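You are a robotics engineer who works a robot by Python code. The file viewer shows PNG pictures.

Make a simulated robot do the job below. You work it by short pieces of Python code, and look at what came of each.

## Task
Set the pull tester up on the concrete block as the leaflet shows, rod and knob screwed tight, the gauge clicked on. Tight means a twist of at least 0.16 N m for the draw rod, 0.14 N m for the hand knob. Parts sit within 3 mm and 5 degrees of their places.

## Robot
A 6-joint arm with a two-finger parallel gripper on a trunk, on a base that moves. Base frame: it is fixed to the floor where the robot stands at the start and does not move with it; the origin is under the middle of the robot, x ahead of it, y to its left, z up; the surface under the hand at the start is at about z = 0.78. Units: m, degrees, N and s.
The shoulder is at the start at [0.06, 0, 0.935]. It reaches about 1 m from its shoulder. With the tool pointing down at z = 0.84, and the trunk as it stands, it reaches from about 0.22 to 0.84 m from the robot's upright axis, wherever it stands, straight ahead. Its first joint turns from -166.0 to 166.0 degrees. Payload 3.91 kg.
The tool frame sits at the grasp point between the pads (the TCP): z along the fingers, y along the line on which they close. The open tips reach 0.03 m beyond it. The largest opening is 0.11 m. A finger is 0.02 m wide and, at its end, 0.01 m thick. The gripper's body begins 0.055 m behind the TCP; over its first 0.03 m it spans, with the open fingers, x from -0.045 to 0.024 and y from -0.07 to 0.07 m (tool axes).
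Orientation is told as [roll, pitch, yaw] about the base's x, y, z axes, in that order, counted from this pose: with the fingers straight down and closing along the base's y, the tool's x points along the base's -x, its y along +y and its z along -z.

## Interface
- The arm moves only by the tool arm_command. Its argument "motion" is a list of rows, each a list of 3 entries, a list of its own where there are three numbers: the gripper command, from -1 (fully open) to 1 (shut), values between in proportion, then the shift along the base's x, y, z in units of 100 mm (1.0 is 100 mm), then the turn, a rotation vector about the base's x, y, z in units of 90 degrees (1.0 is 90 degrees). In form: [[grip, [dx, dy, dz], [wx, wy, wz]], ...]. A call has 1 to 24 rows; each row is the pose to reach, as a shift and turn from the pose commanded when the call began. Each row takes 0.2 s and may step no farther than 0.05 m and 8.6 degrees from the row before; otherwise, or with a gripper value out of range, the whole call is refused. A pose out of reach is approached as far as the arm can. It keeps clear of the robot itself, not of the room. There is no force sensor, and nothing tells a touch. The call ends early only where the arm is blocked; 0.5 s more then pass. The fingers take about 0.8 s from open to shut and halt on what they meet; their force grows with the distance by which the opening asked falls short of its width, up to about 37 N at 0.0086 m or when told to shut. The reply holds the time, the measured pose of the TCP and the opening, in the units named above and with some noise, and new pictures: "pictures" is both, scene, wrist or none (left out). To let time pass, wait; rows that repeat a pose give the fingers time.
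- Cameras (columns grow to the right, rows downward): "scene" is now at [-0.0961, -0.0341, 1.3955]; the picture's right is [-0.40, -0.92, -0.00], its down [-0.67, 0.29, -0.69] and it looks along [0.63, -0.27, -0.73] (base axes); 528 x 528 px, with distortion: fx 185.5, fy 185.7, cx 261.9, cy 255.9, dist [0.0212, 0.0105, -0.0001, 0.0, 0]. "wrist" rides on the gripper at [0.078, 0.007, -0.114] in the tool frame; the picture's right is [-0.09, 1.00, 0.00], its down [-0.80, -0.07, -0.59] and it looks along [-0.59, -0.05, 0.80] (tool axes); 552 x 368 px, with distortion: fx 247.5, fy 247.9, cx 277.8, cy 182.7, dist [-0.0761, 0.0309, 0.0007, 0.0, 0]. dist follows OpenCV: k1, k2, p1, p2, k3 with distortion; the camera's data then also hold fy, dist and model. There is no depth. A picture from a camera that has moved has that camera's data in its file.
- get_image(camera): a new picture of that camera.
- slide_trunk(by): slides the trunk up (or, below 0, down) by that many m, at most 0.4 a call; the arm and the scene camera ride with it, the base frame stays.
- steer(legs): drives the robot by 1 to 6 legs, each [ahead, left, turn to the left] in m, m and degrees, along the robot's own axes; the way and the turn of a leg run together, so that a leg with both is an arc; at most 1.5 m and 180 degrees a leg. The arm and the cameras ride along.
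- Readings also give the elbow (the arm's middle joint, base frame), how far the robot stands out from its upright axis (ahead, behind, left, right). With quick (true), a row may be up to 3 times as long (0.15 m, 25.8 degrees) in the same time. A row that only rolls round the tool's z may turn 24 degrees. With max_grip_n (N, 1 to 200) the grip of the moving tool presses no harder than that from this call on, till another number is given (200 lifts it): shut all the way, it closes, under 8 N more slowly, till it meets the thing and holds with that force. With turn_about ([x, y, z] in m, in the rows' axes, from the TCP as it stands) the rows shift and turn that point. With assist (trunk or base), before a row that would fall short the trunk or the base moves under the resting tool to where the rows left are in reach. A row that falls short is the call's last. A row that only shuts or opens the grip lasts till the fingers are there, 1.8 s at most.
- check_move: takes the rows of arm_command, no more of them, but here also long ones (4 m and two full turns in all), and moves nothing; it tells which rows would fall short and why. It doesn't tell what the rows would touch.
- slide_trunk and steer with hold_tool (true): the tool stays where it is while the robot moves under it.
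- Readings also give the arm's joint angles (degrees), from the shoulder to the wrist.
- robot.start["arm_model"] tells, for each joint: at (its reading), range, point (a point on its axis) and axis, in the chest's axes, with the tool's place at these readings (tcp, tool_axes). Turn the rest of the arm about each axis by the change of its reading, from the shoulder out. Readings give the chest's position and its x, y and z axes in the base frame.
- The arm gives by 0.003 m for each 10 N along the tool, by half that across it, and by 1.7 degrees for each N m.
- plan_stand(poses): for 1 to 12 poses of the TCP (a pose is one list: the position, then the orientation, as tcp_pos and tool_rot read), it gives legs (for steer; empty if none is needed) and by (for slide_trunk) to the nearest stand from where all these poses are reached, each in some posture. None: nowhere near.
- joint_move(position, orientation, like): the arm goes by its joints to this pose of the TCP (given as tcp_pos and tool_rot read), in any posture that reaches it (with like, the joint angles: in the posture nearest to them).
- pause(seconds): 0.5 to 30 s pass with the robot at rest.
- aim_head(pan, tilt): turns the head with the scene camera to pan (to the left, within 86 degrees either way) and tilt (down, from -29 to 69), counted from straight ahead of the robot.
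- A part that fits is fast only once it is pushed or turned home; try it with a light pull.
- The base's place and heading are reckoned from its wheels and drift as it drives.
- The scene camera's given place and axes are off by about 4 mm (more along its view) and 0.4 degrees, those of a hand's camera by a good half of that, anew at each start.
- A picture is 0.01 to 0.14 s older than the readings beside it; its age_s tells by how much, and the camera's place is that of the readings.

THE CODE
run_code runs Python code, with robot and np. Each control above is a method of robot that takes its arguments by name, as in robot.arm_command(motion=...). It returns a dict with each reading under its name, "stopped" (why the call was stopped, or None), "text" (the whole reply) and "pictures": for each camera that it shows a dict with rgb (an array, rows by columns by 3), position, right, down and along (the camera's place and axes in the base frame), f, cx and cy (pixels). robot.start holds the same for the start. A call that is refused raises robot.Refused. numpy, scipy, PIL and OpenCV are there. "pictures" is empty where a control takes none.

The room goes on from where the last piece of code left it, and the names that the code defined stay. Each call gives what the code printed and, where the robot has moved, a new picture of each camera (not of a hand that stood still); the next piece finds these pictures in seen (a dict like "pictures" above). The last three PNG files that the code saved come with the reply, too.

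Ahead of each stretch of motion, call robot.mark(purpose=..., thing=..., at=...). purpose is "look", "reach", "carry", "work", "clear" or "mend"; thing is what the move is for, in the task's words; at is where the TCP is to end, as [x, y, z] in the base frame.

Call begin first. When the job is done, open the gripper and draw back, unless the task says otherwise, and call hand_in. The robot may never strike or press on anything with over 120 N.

Request:
begin()

```text
The code runs in /workdir/runs/start0.
time_s: 0.0
tcp_pos: [0.123, -0.5041, 1.159]
tool_rot: [0.2, 0.0, 0.0]
grip_width: 0.1102
joint angles: [75.5, 25.3, 0.0, 53.6, 0.0, 101.0, -75.5]
elbow: [0.0976, -0.1333, 1.3454]
trunk travel left (down, up): [-0.35, 0.19]
robot x, y, heading: [-0.0016, -0.001, 0.1]
stands out: [0.28, 0.28, 0.28, 0.574]
chest position: [-0.0001, -0.0018, 0.9359]
chest axes: [[1.0, 0.0, 0.0002], [0.0, 1.0, 0.0015], [-0.0002, -0.0015, 1.0]]
head pan, tilt: [-23.3, 46.7]
at 0 s; pictures: scene, wrist
```

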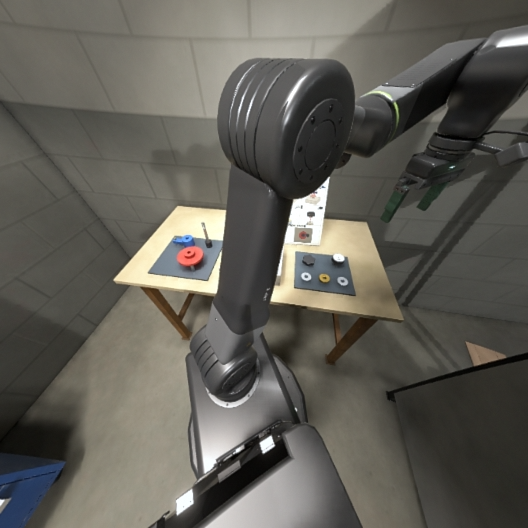

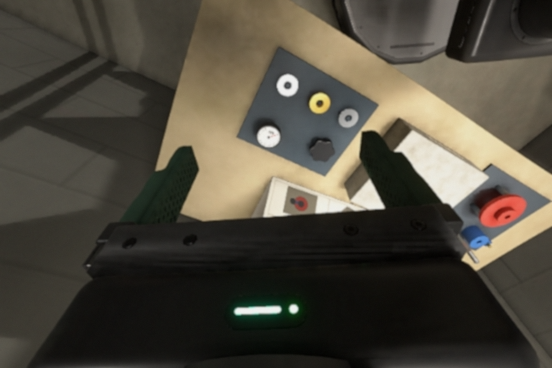

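```python
import pprint
for k,v in robot.start.items():
    if k!='pictures':
        print(k, ':'); pprint.pprint(v)
for c,p in robot.start['pictures'].items():
    print(c, {k:(v if k!='rgb' else v.shape) for k,v in p.items()})
print(dir(robot))
from PIL import Image
im=Image.fromarray(robot.start['pictures']['scene']['rgb']).crop((100,150,420,350)).resize((1280,800),Image.LANCZOS); im.save('a.png')
im=Image.fromarray(robot.start['pictures']['wrist']['rgb']).resize((1656,1104),Image.LANCZOS); im.save('b.png')
```

```text
stopped :
None
text :
('time_s: 0.0\n'
 'tcp_pos: [0.123, -0.5041, 1.159]\n'
 'tool_rot: [0.2, 0.0, 0.0]\n'
 'grip_width: 0.1102\n'
 'joint angles: [75.5, 25.3, 0.0, 53.6, 0.0, 101.0, -75.5]\n'
 'elbow: [0.0976, -0.1333, 1.3454]\n'
 'trunk travel left (down, up): [-0.35, 0.19]\n'
 'robot x, y, heading: [-0.0016, -0.001, 0.1]\n'
 'stands out: [0.28, 0.28, 0.28, 0.574]\n'
 'chest position: [-0.0001, -0.0018, 0.9359]\n'
 'chest axes: [[1.0, 0.0, 0.0002], [0.0, 1.0, 0.0015], [-0.0002, -0.0015, '
 '1.0]]\n'
 'head pan, tilt: [-23.3, 46.7]')
time_s :
0.0
tcp_pos :
[0.123, -0.5041, 1.159]
tool_rot :
[0.2, 0.0, 0.0]
grip_width :
0.1102
joint angles :
[75.5, 25.3, 0.0, 53.6, 0.0, 101.0, -75.5]
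elbow :
[0.0976, -0.1333, 1.3454]
trunk travel left (down, up) :
[-0.35, 0.19]
robot x, y, heading :
[-0.0016, -0.001, 0.1]
stands out :
[0.28, 0.28, 0.28, 0.574]
chest position :
[-0.0001, -0.0018, 0.9359]
chest axes :
[[1.0, 0.0, 0.0002], [0.0, 1.0, 0.0015], [-0.0002, -0.0015, 1.0]]
head pan, tilt :
[-23.3, 46.7]
arm_model :
{'at': [75.47, 25.33, 0.0, 53.6, -0.01, 101.04, -75.46],
 'axis': [[-0.0002, -0.0015, -1.0],
          [0.968, 0.251, -0.0006],
          [0.0, 0.0, 0.0],
          [0.968, 0.251, -0.0006],
          [0.2463, -0.9497, 0.1933],
          [0.968, 0.2509, -0.0007],
          [-0.0003, -0.002, -1.0]],
 'point': [[0.0602, 0.0012, -0.1799],
           [0.0602, 0.0014, 0.0001],
           [0.0741, -0.0518, 0.1168],
           [0.0951, -0.1323, 0.4103],
           [0.1259, -0.2511, 0.3836],
           [0.1232, -0.4999, 0.4309],
           [0.1232, -0.5, 0.3609]],
 'range': [[-164.0, 164.0],
           [-84.0, 118.0],
           [0.0, 0.0],
           [2.0, 152.0],
           [-164.0, 164.0],
           [-115.0, 115.0],
           [-172.0, 172.0]],
 'slides': [False, False, False, False, False, False, False],
 'tcp': [0.1231, -0.5003, 0.2259],
 'tool_axes': [[-1.0, 0.0, 0.0003],
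               [0.0, 1.0, -0.002],
               [-0.0003, -0.002, -1.0]]}
scene {'position': array([-0.0961, -0.0341,  1.3955]), 'right': array([-0.3957, -0.9184, -0.0015]), 'down': array([-0.6685,  0.2891, -0.6852]), 'along': array([ 0.6297, -0.2701, -0.7283]), 'f': 185.5, 'cx': 261.9, 'cy': 255.9, 'fy': 185.7, 'dist': array([ 0.0212,  0.0105, -0.0001,  0.    ,  0.    ]), 'model': 'radial', 'age_s': 0.089, 'rgb': (528, 528, 3)}
wrist {'position': array([ 0.0454, -0.4968,  1.274 ]), 'right': array([ 0.0875,  0.9962, -0.0017]), 'down': array([ 0.8025, -0.0694,  0.5926]), 'along': array([ 0.5902, -0.0533, -0.8055]), 'f': 247.5, 'cx': 277.8, 'cy': 182.7, 'fy': 247.9, 'dist': array([-0.0761,  0.0309,  0.0007,  0.    ,  0.    ]), 'model': 'radial', 'age_s': 0.112, 'rgb': (368, 552, 3)}
['Refused', '__class__', '__delattr__', '__dict__', '__dir__', '__doc__', '__eq__', '__firstlineno__', '__format__', '__ge__', '__getattr__', '__getattribute__', '__getstate__', '__gt__', '__hash__', '__init__', '__init_subclass__', '__le__', '__lt__', '__module__', '__ne__', '__new__', '__reduce__', '__reduce_ex__', '__repr__', '__setattr__', '__sizeof__', '__static_attributes__', '__str__', '__subclasshook__', '__weakref__', '_answer', '_n', 'start']
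at 0 s; pictures: a.png, b.png
```

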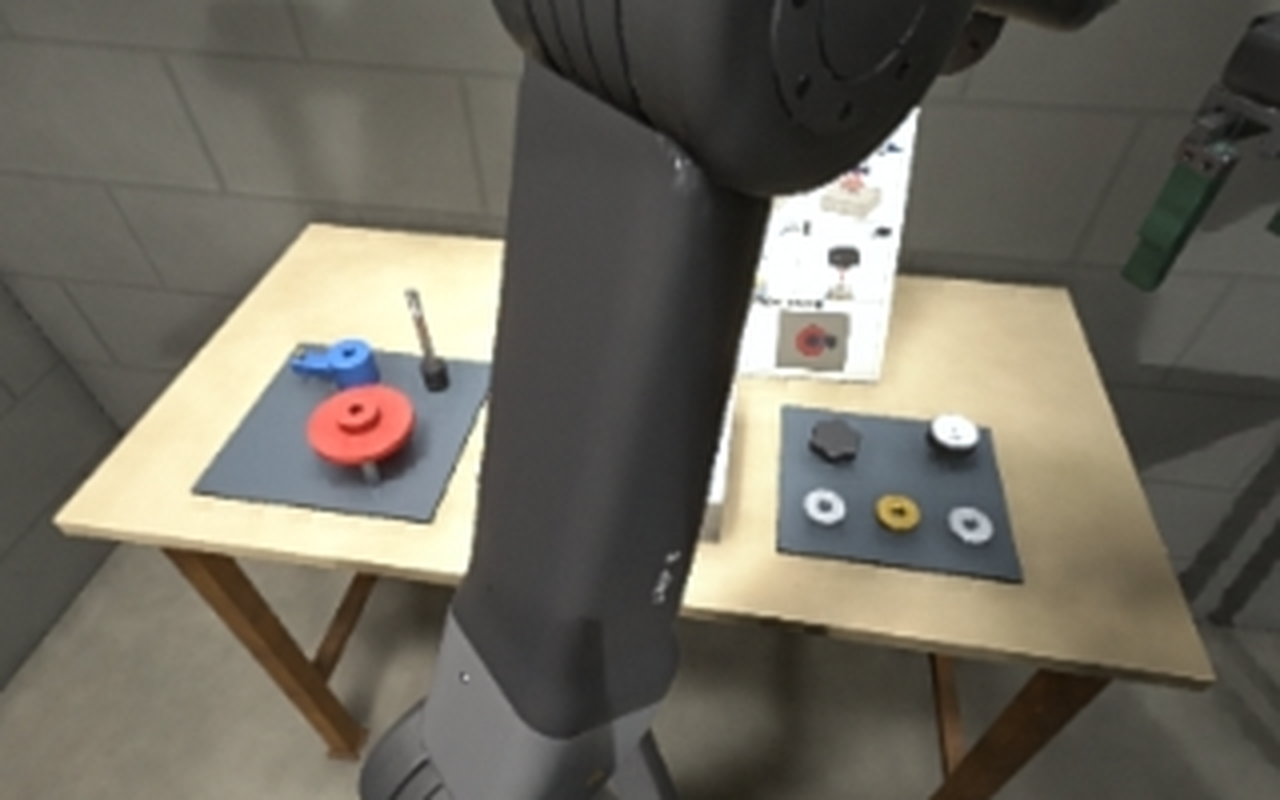

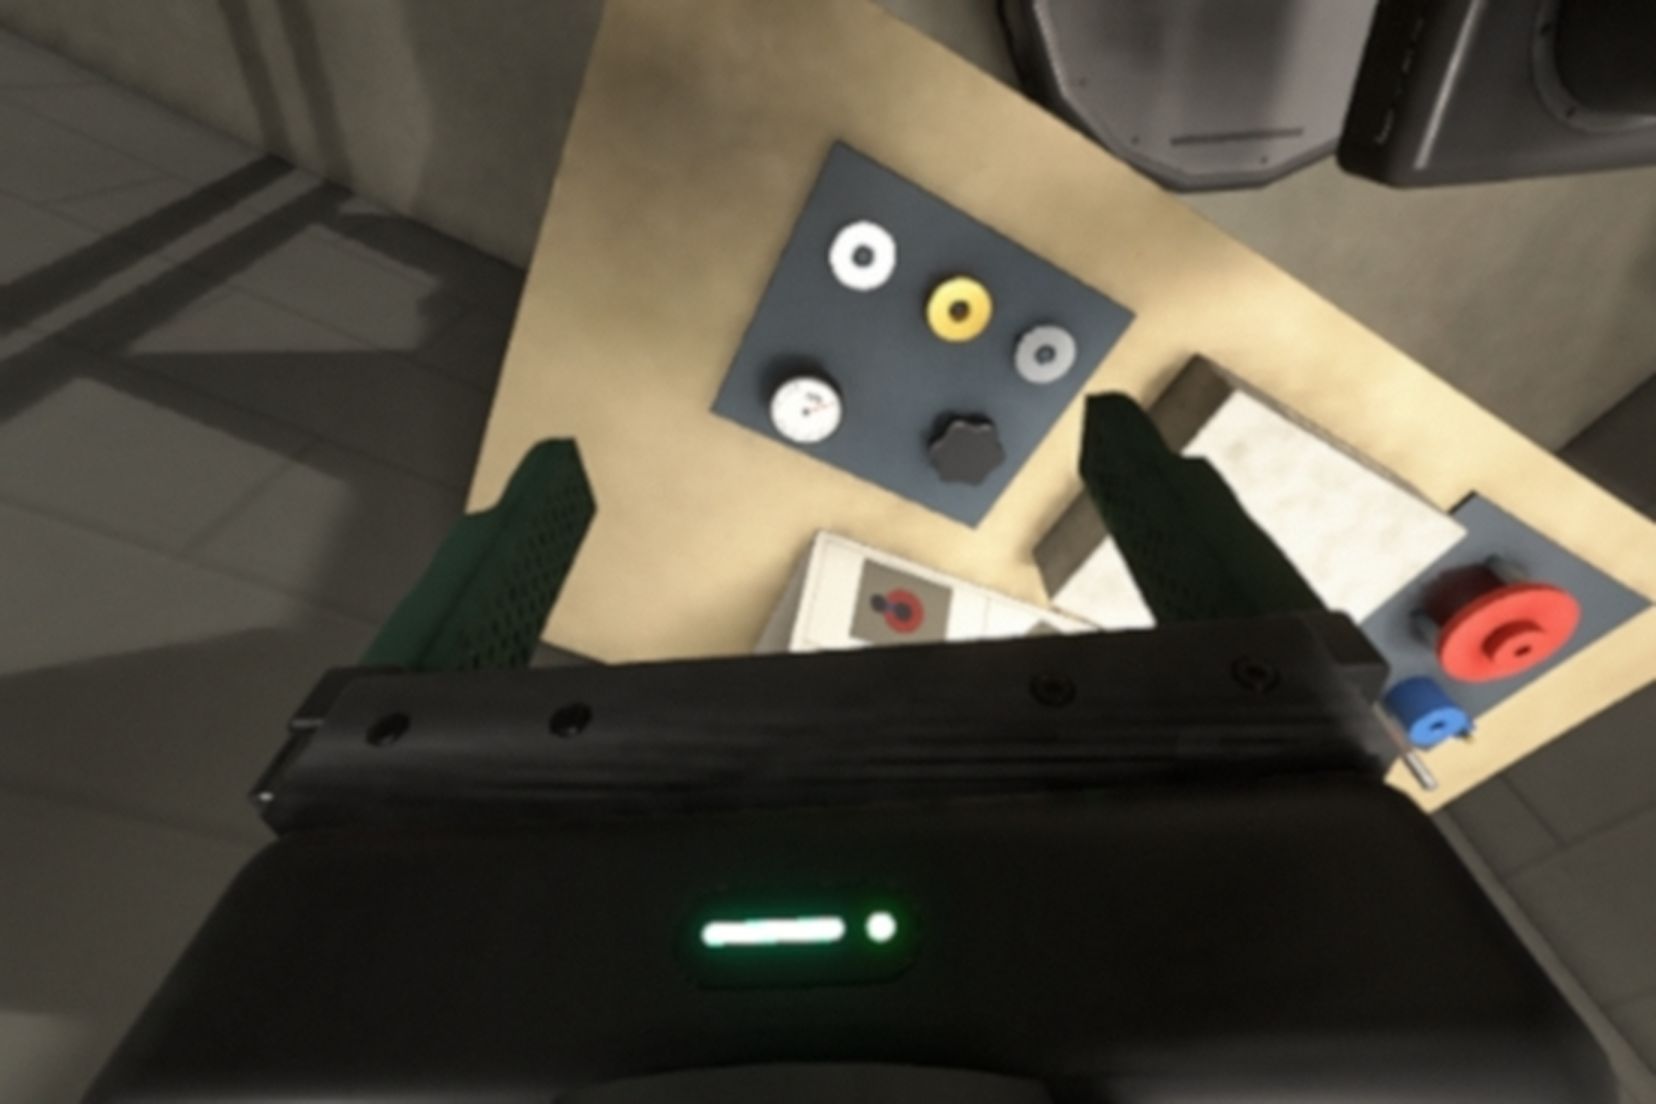

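```python
import cv2, numpy as np
from scipy.spatial.transform import Rotation as Rot
from PIL import Image, ImageDraw
np.set_printoptions(precision=4, suppress=True, linewidth=150)
def K(p): return np.array([[p['f'],0,p['cx']],[0,p['fy'],p['cy']],[0,0,1.]])
def RM(p): return np.array([p['right'],p['down'],p['along']]).T
def ray(p,u,v):
    q=cv2.undistortPointsIter(np.array([[[u,v]]],float),K(p),np.array(p['dist'],float),None,None,(3,100,1e-9))[0,0]
    d=RM(p)@np.array([q[0],q[1],1.]); return d/np.linalg.norm(d)
def onz(p,u,v,z):
    d=ray(p,u,v); o=np.array(p['position']); return o+d*(z-o[2])/d[2]
def proj(p,X):
    X=np.atleast_2d(np.array(X,float)); Xc=(X-np.array(p['position']))@RM(p)
    r,_=cv2.projectPoints(Xc,np.zeros(3),np.zeros(3),K(p),np.array(p['dist'],float)); return r[:,0,:]
def tri(obs):
    A=np.zeros((3,3));b=np.zeros(3)
    for p,u,v in obs:
        d=ray(p,u,v);o=np.array(p['position']);M=np.eye(3)-np.outer(d,d);A+=M;b+=M@o
    X=np.linalg.solve(A,b)
    return X,[np.round(proj(p,X)[0]-[u,v],1) for p,u,v in obs]
def crop(p,box,s,name,rot=False,grid=0):
    rgb=p['rgb'] if isinstance(p,dict) else p
    im=Image.fromarray(np.clip(rgb,0,255).astype(np.uint8)).crop(box); im=im.resize((im.width*s,im.height*s),Image.BICUBIC)
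    if grid:
        d=ImageDraw.Draw(im)
        for x in range((box[0]//grid+1)*grid,box[2],grid):
            X=(x-box[0]+.5)*s; d.line([X,0,X,8],fill=(255,255,0)); d.text((X+2,8),str(x),fill=(255,255,0))
        for y in range((box[1]//grid+1)*grid,box[3],grid):
            Y=(y-box[1]+.5)*s; d.line([0,Y,8,Y],fill=(255,255,0)); d.text((10,Y-4),str(y),fill=(255,255,0))
    if rot: im=im.rotate(180)
    im.save(name); return im
S0=robot.start['pictures']['scene'];W0=robot.start['pictures']['wrist']
def s(x,y): return (S0,100+x/4-.5,150+y/4-.5)
def w(x,y): return (W0,x/3-.5,y/3-.5)
pairs={'washerR':(s(970,524),w(863,256)),'brass':(s(898,512),w(959,310)),'washerL':(s(824,506),w(1044,354)),'gauge':(s(954,432),w(806,410)),'knob':(s(835,438),w(966,452)),
'matA':(s(1022,581),w(838,141)),'matB':(s(778,550),w(1134,317)),'matC':(s(783,405),w(975,528)),'matD':(s(990,428),w(711,410)),
'red':(s(357,409),w(1522,651)),'blue':(s(350,351),w(1438,726)),'rodtop':(s(411,291),w(1431,786)),'leafBR':(s(879,379),w(822,533)),'mat2':(s(193,491),w(1654,606)),'mat2b':(s(431,520),w(1473,492))}
for k,v in pairs.items(): print(k,*tri(v))
for n,(x,y) in {'tabFL':(55,520),'tabFR':(1213,680),'tabBR':(1066,289),'tabBL':(311,225)}.items(): print(n,onz(*s(x,y),0.78))
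for n,(x,y) in {'b1':(1196,354),'b2':(1033,551)}.items(): print(n,onz(*w(x,y),0.78))
for z in (0.84,0.86,0.88):
  for n,(x,y) in {'b1':(1238,391),'b2':(1052,600),'b3':(1466,531)}.items(): print(n,onz(*w(x,y),z))
```

```text
washerR [ 0.172  -0.4905  0.7989] [array([0.4, 0.5]), array([0.3, 1.2])]
brass [ 0.2092 -0.4316  0.8039] [array([0.3, 0.4]), array([0.2, 1. ])]
washerL [ 0.2472 -0.3728  0.7969] [array([0.4, 0.6]), array([0.3, 1.4])]
gauge [ 0.2623 -0.5355  0.822 ] [array([0.3, 0.4]), array([0.2, 1. ])]
knob [ 0.3129 -0.4262  0.8076] [array([0.4, 0.7]), array([0.3, 1.5])]
matA [ 0.107  -0.5006  0.7872] [array([0.5, 0.4]), array([0.3, 1.1])]
matB [ 0.229  -0.3102  0.7835] [array([0.2, 0.2]), array([0.1, 0.5])]
matC [ 0.3962 -0.4146  0.7848] [array([0.3, 0.7]), array([0.2, 1.4])]
matD [ 0.2731 -0.6066  0.787 ] [array([0.4, 0.4]), array([0.3, 1. ])]
red [0.508  0.0297 0.8538] [array([0.2, 0.7]), array([0.3, 1.2])]
blue [0.6312 0.0259 0.8301] [array([0.3, 0.9]), array([0.4, 1.5])]
rodtop [ 0.5879 -0.0558  0.9209] [array([0.2, 0.7]), array([0.3, 1.3])]
leafBR [ 0.3855 -0.5374  0.7904] [array([0.2, 0.5]), array([0.2, 1. ])]
mat2 [0.5343 0.2106 0.7829] [array([0.1, 0.3]), array([0.2, 0.5])]
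mat2b [ 0.3976 -0.007   0.7813] [array([0.3, 0.9]), array([0.3, 1.5])]
tabFL [0.5535 0.3364 0.78  ]
tabFR [-0.0255 -0.5839  0.78  ]
tabBR [ 0.4452 -0.8835  0.78  ]
tabBL [1.0225 0.0436 0.78  ]
b1 [ 0.2591 -0.2612  0.78  ]
b2 [ 0.423  -0.3656  0.78  ]
b1 [ 0.2603 -0.2577  0.84  ]
b2 [ 0.4256 -0.3635  0.84  ]
b3 [ 0.3863 -0.0583  0.84  ]
b1 [ 0.2504 -0.2687  0.86  ]
b2 [ 0.408  -0.3696  0.86  ]
b3 [ 0.3706 -0.0785  0.86  ]
b1 [ 0.2405 -0.2797  0.88  ]
b2 [ 0.3905 -0.3758  0.88  ]
b3 [ 0.3549 -0.0987  0.88  ]
at 0 s; pictures: none, as the robot has not moved
```

```python
a=onz(*w(822,533),0.79);b=onz(*w(1100,626),0.79);print(a,b,np.degrees(np.arctan2(*(b-a)[1::-1])))
el=(b-a)/np.linalg.norm(b-a)
d=ray(*s(918,107));o=S0['position'];t=((a-o)@el)/(d@el);print('top',o+t*d, np.linalg.norm(o+t*d-a))
d=ray(*w(791,650));o=W0['position'];t=((a-o)@el)/(d@el);print('edge',o+t*d)
ims=[robot.get_image(camera='scene')['pictures']['scene'] for i in range(6)]
avg=np.mean([p['rgb'] for p in ims],0)
crop(avg,(275,165,345,255),12,'a.png')
crop(W0,(240,165,380,225),10,'b.png',rot=True)
```

```text
[ 0.3828 -0.5376  0.79  ] [ 0.5036 -0.3026  0.79  ] 62.80568250558932
top [ 0.5136 -0.6048  1.0503] 0.2989470467831373
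edge [ 0.4371 -0.5655  0.8643]
at 0 s; pictures: a.png, b.png
```

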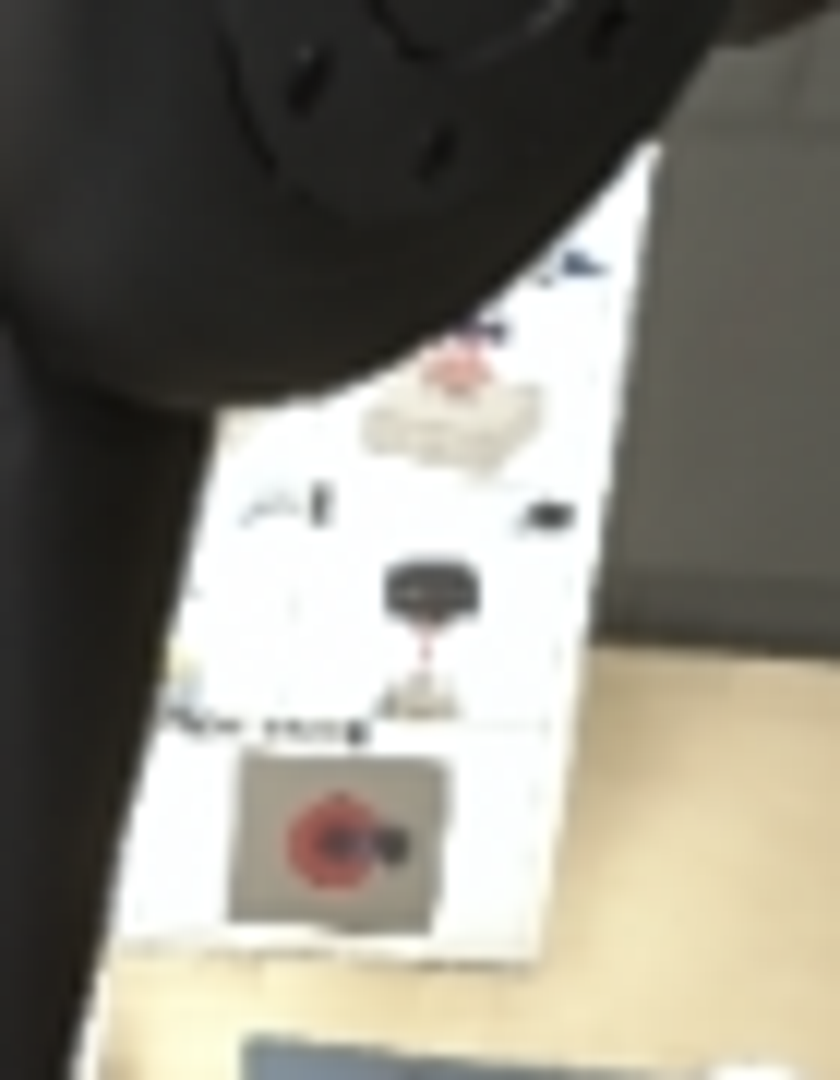

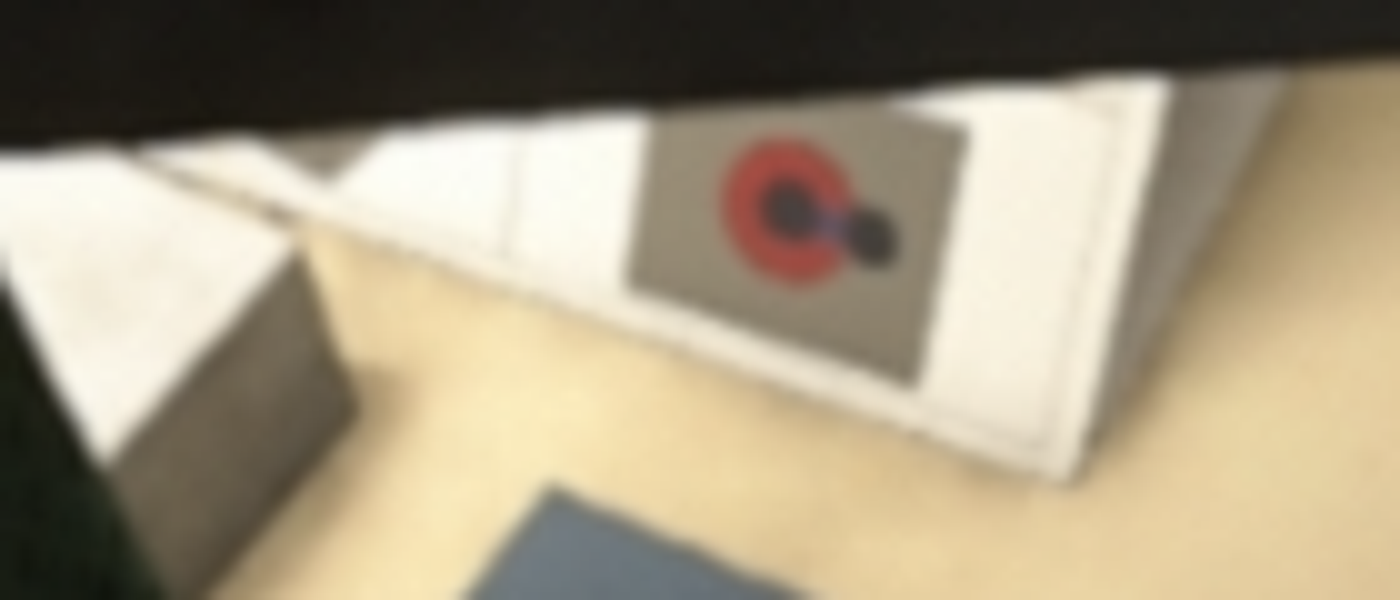

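```python
print(np.linalg.norm(onz(W0,328.5,199,0.79)-a))
R0=np.diag([-1.,1,-1])
def Rtool(roll=0,pitch=0,yaw=0): return Rot.from_euler('xyz',[roll,pitch,yaw],degrees=True).as_matrix()@R0
def rpy(R): return Rot.from_matrix(R@R0.T).as_euler('xyz',degrees=True)
def gcmd(wd): return float(np.clip(1-2*wd/0.11,-1,1))
class St: pass
C=St(); C.p=np.array(robot.start['tcp_pos']); C.R=Rtool(*robot.start['tool_rot']); C.g=-1.0
LOG=[]
def rows_of(poses):
    return [[float(g),[float(x) for x in (p-C.p)*10],[float(x) for x in Rot.from_matrix(R@C.R.T).as_rotvec(degrees=True)/90]] for p,R,g in poses]
def show(r):
    print('t',r['time_s'],'tcp',r['tcp_pos'],'rot',r['tool_rot'],'w',r['grip_width'],'err_mm',np.round((np.array(r['tcp_pos'])-C.p)*1000,1),'q',r['joint angles'],'stop',r['stopped'])
def send(poses,pictures='none',**kw):
    r=None
    for i in range(0,len(poses),24):
        ch=poses[i:i+24]
        args=dict(motion=rows_of(ch),**kw)
        if i+24>=len(poses) and pictures!='none': args['pictures']=pictures
        r=robot.arm_command(**args)
        C.p,C.R,C.g=ch[-1][0].copy(),ch[-1][1].copy(),ch[-1][2]
        LOG.append(r); show(r)
        if r['stopped']:
            print(r['text']); break
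    return r
def ease(n):
    t=np.arange(1,n+1)/n
    return 0.6*t+0.4*(1-np.cos(np.pi*t))/2
def line(p,R=None,g=None,step=0.04,astep=7.0,start=None,n=None,gramp=False):
    p0,Rs,g0=start if start else (C.p,C.R,C.g)
    p=np.array(p,float); R=Rs if R is None else R; g=g0 if g is None else g
    rv=Rot.from_matrix(R@Rs.T).as_rotvec()
    if n is None: n=int(max(1,np.ceil(np.linalg.norm(p-p0)/step),np.ceil(np.degrees(np.linalg.norm(rv))/astep)))
    return [(p0+(p-p0)*t,Rot.from_rotvec(rv*t).as_matrix()@Rs,(g0+(g-g0)*t) if gramp else g) for t in ease(n)]
def chk(poses):
    if len(poses)>24:
        idx=np.unique(np.linspace(0,len(poses)-1,24).round().astype(int)); poses=[poses[i] for i in idx]
    r=robot.check_move(motion=rows_of(poses)); print(r['text']); return r
Rl=Rtool(0,-42,-27)
P=line([0.345,-0.35,1.115],Rl)
print(len(P)); chk(P)
```

```text
0.15560930002262455
8
every row is in reach
at 0 s; pictures: scene, wrist
```

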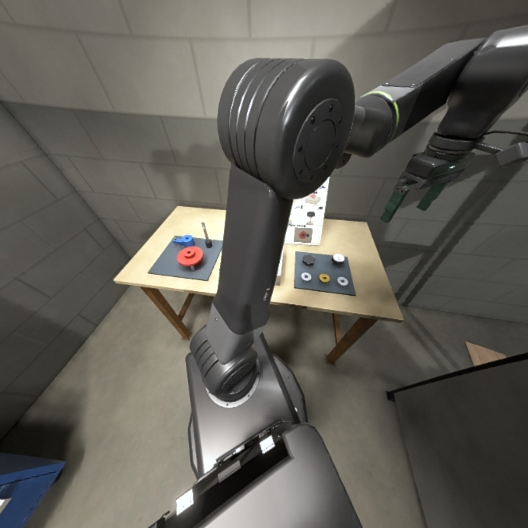

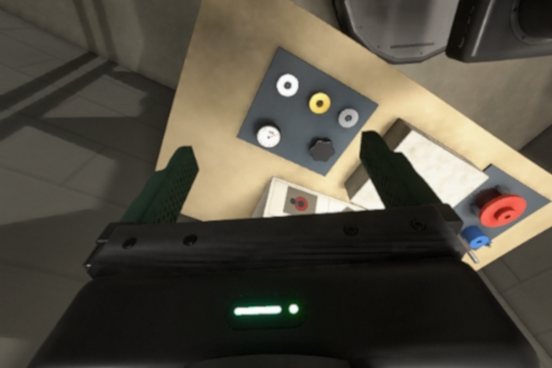

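```python
tgt=[0.36,-0.355,1.105]
robot.mark(purpose='look',thing='leaflet',at=tgt)
r=send(line(tgt,Rtool(0,-45,-27)))
def grab(cam='wrist',n=4):
    ps=[robot.get_image(camera=cam)['pictures'][cam] for i in range(n)]
    p=dict(ps[-1]); p['rgb']=np.mean([q['rgb'] for q in ps],0)
    for k in ('position','right','down','along'): p[k]=np.mean([q[k] for q in ps],0)
    return p
W1=grab(n=6); S1=grab('scene',4)
crop(W1,(130,0,430,230),5,'a.png',rot=True)
```

```text
t 2.1 tcp [0.3582, -0.3536, 1.1048] rot [-0.3, -45.0, -27.2] w 0.1102 err_mm [-1.8  1.4 -0.2] q [48.9, 3.9, 0.0, 92.9, 22.4, 42.4, -32.7] stop None
at 2 s; pictures: scene, wrist, a.png
```

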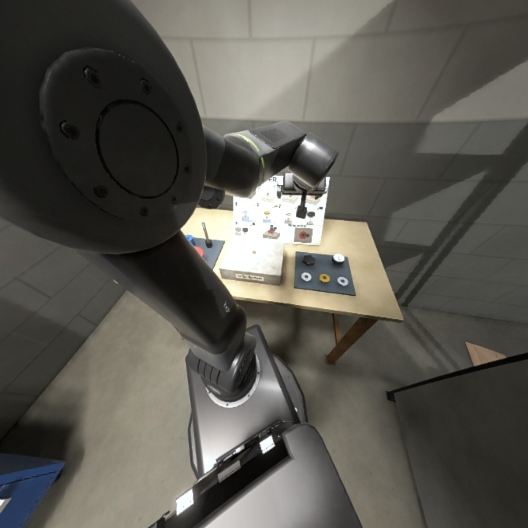

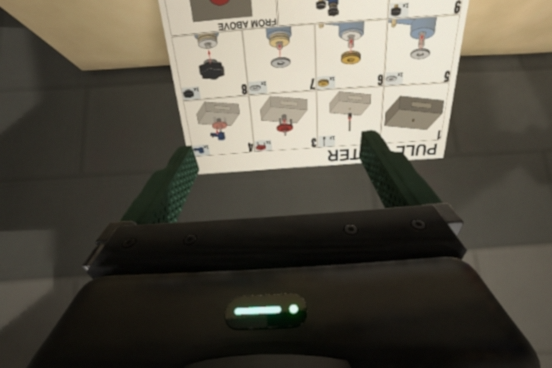

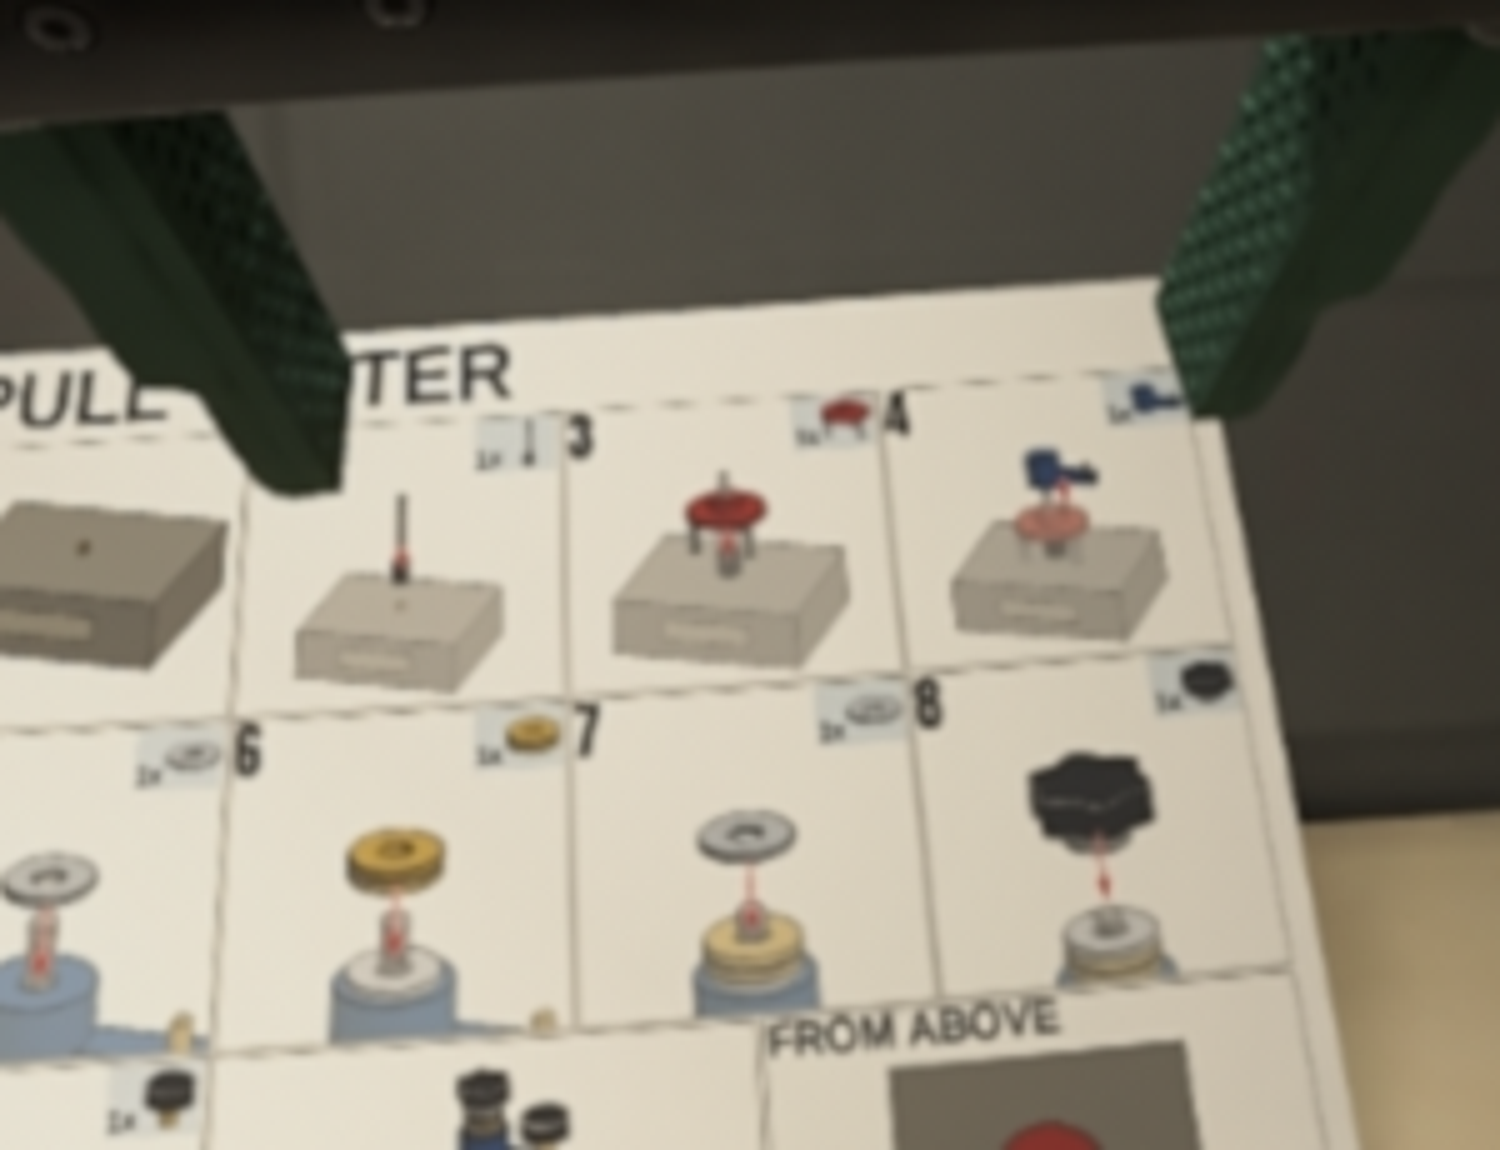

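```python
W1=grab(n=12); S1=grab('scene',10)
crop(W1,(300,0,470,150),8,'a.png',rot=True)
crop(W1,(160,0,330,160),8,'b.png',rot=True)
crop(S1,(170,170,370,310),7,'c.png',grid=10)
```

```text
at 2 s; pictures: a.png, b.png, c.png
```

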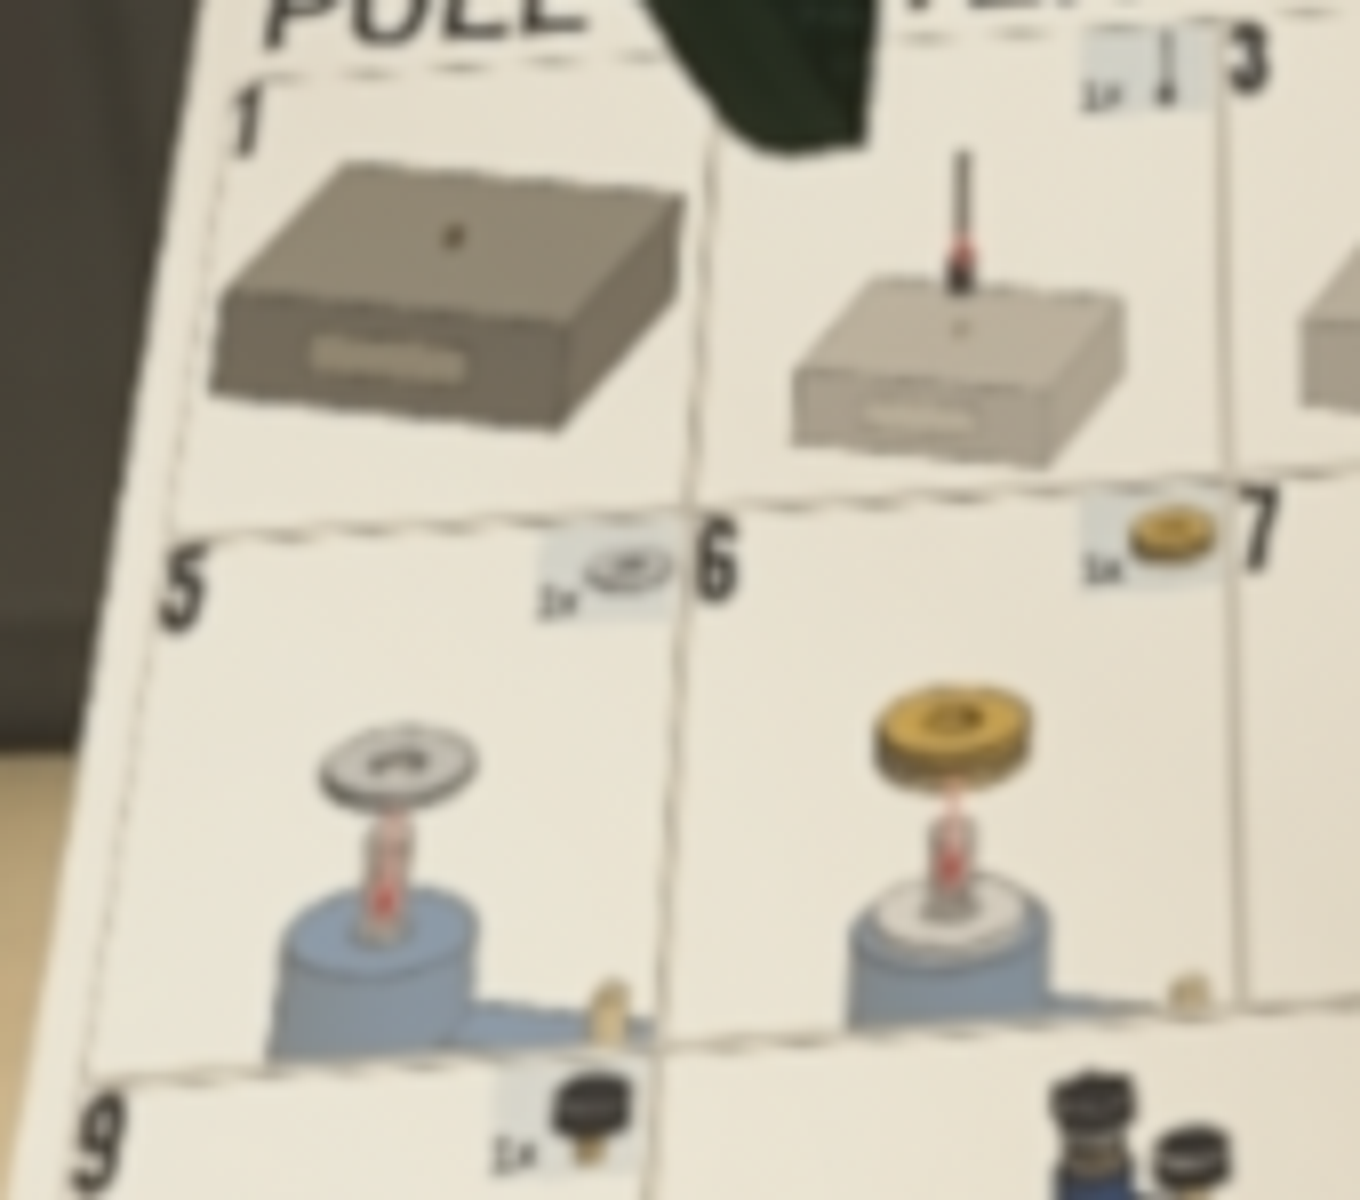

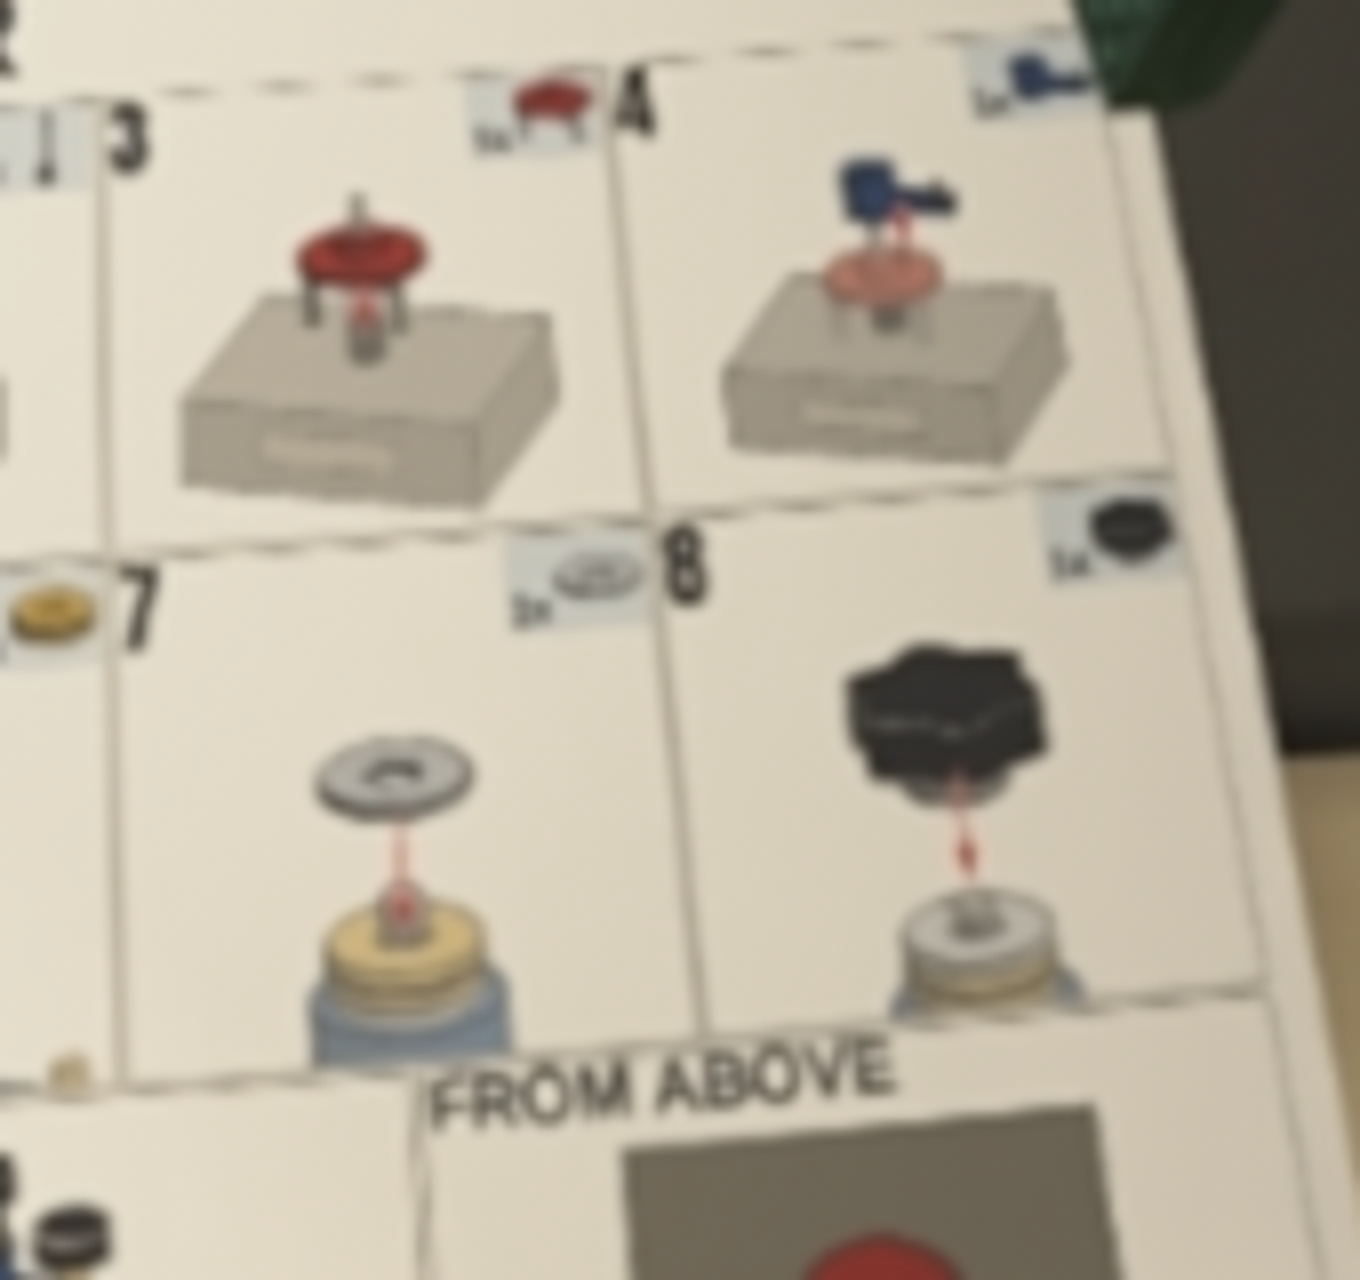

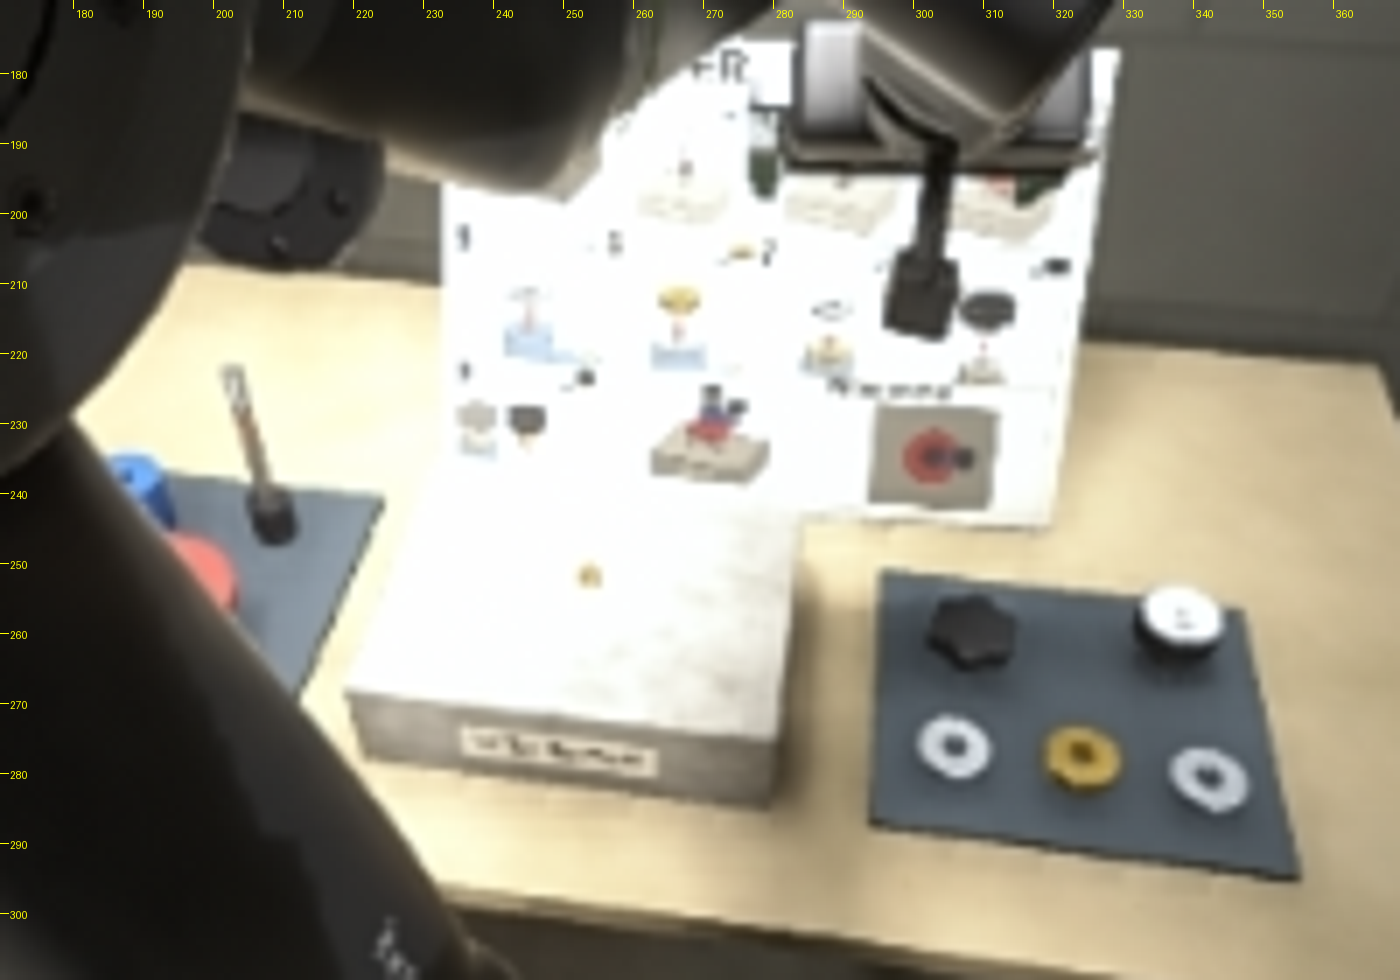

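```python
tgt=[0.43,-0.25,1.0]
robot.mark(purpose='look',thing='leaflet and anchor stud, on the way to the draw rod',at=tgt)
r=send(line(tgt,Rtool(0,-8,-30)))
W2=grab(n=8); S2=grab('scene',4)
crop(W2,(0,0,552,230),3,'a.png',rot=True)
```

```text
t 4.0 tcp [0.4312, -0.249, 0.9993] rot [-0.2, -8.3, -30.2] w 0.1102 err_mm [ 1.2  1.  -0.7] q [25.0, 17.8, 0.0, 90.1, -1.1, 64.0, 5.6] stop None
at 4 s; pictures: scene, wrist, a.png
```

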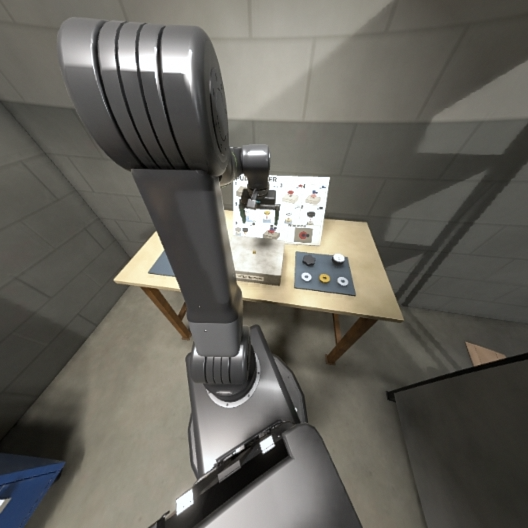

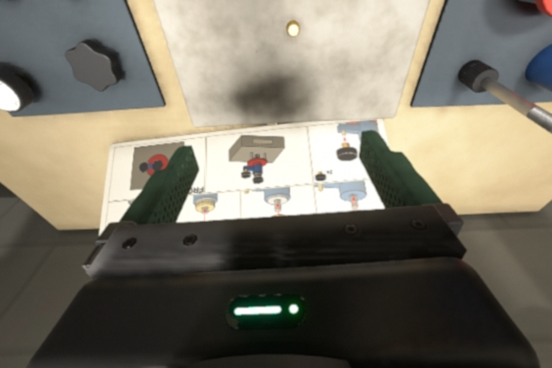

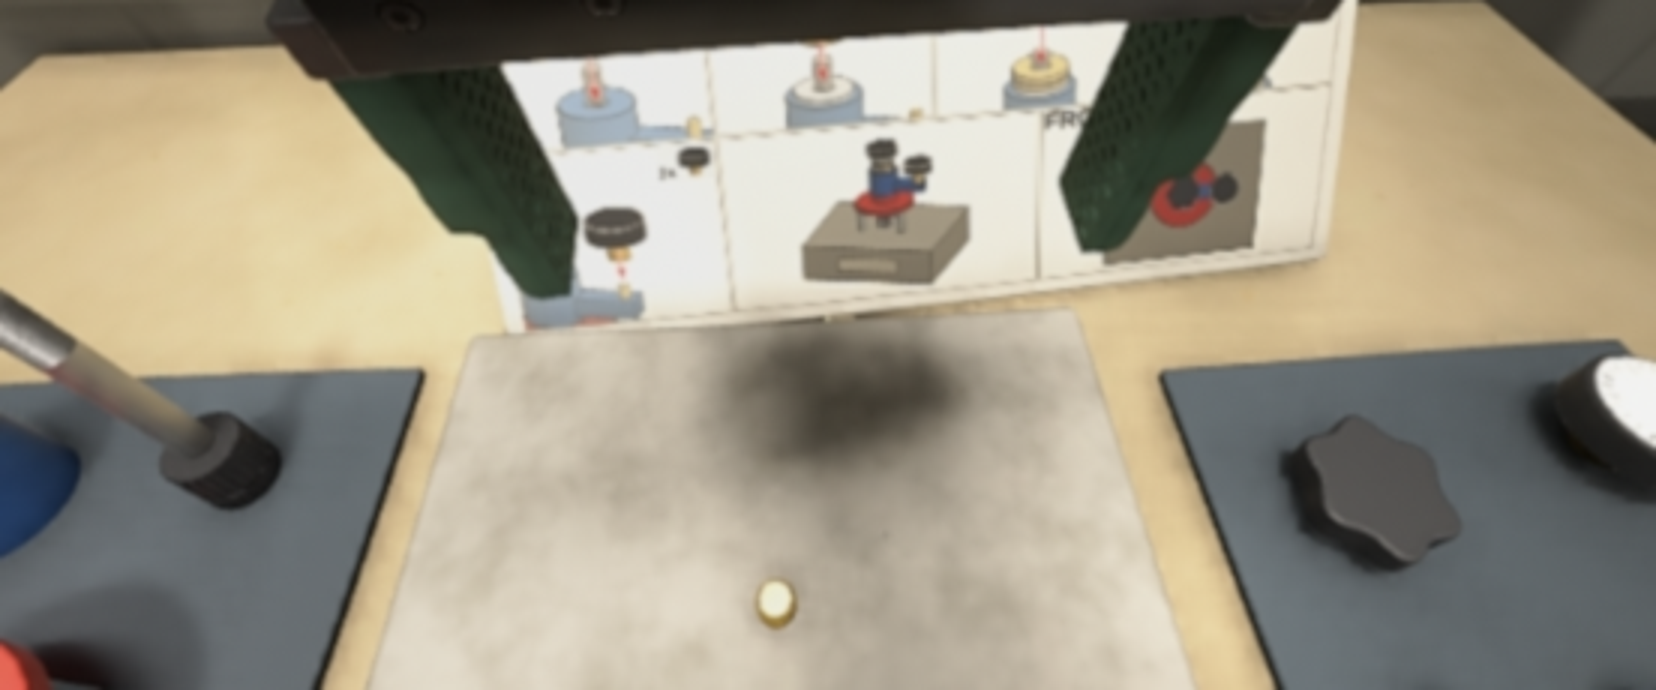

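```python
crop(W2,(215,115,385,200),9,'a.png',rot=True)
crop(W2,(432,20,552,150),9,'b.png',grid=10)
crop(W2,(268,5,318,55),16,'c.png',grid=5)
def w2(x,y): return (W2,552-x/3-.5,230-y/3-.5)
def s1(x,y): return (S1,170+x/7-.5,170+y/7-.5)
print('stud',tri([w2(776,600),s1(590,572)]))
print('blk BR',tri([w2(1076,309),s1(802,512),w(1052,600)]))
print('blk FR',tri([s1(777,738),w(1238,391)]))
print('blk FL',tri([s1(346,690),w(1466,531)]))
print('matC',tri([w2(1163,373),s1(881,569),w(975,528)]))
print('matL BR',tri([w2(421,370),s1(384,496)]))
print('knob',tri([w2(1378,490),s(835,438),w(966,452)]))
```

```text
stud (array([ 0.4077, -0.2141,  0.856 ]), [array([ 0.9, -0.3]), array([ 0.2, -0. ])])
blk BR (array([ 0.4243, -0.3654,  0.8413]), [array([ 1.6, -4.9]), array([ 0.4, -1.2]), array([-0.7, -0. ])])
blk FR (array([ 0.2589, -0.2612,  0.8481]), [array([0.3, 0.6]), array([0.2, 1.3])])
blk FL (array([ 0.3855, -0.061 ,  0.8438]), [array([0.2, 0.4]), array([0.2, 0.8])])
matC (array([ 0.3956, -0.4148,  0.7861]), [array([ 0.4, -0.6]), array([0.5, 0.6]), array([0.2, 1.5])])
matL BR (array([ 0.6003, -0.133 ,  0.7842]), [array([0.9, 0.4]), array([0.2, 0.2])])
knob (array([ 0.3117, -0.4261,  0.8095]), [array([ 0.7, -0.2]), array([0.6, 0.6]), array([0.5, 1.4])])
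at 4 s; pictures: a.png, b.png, c.png
```

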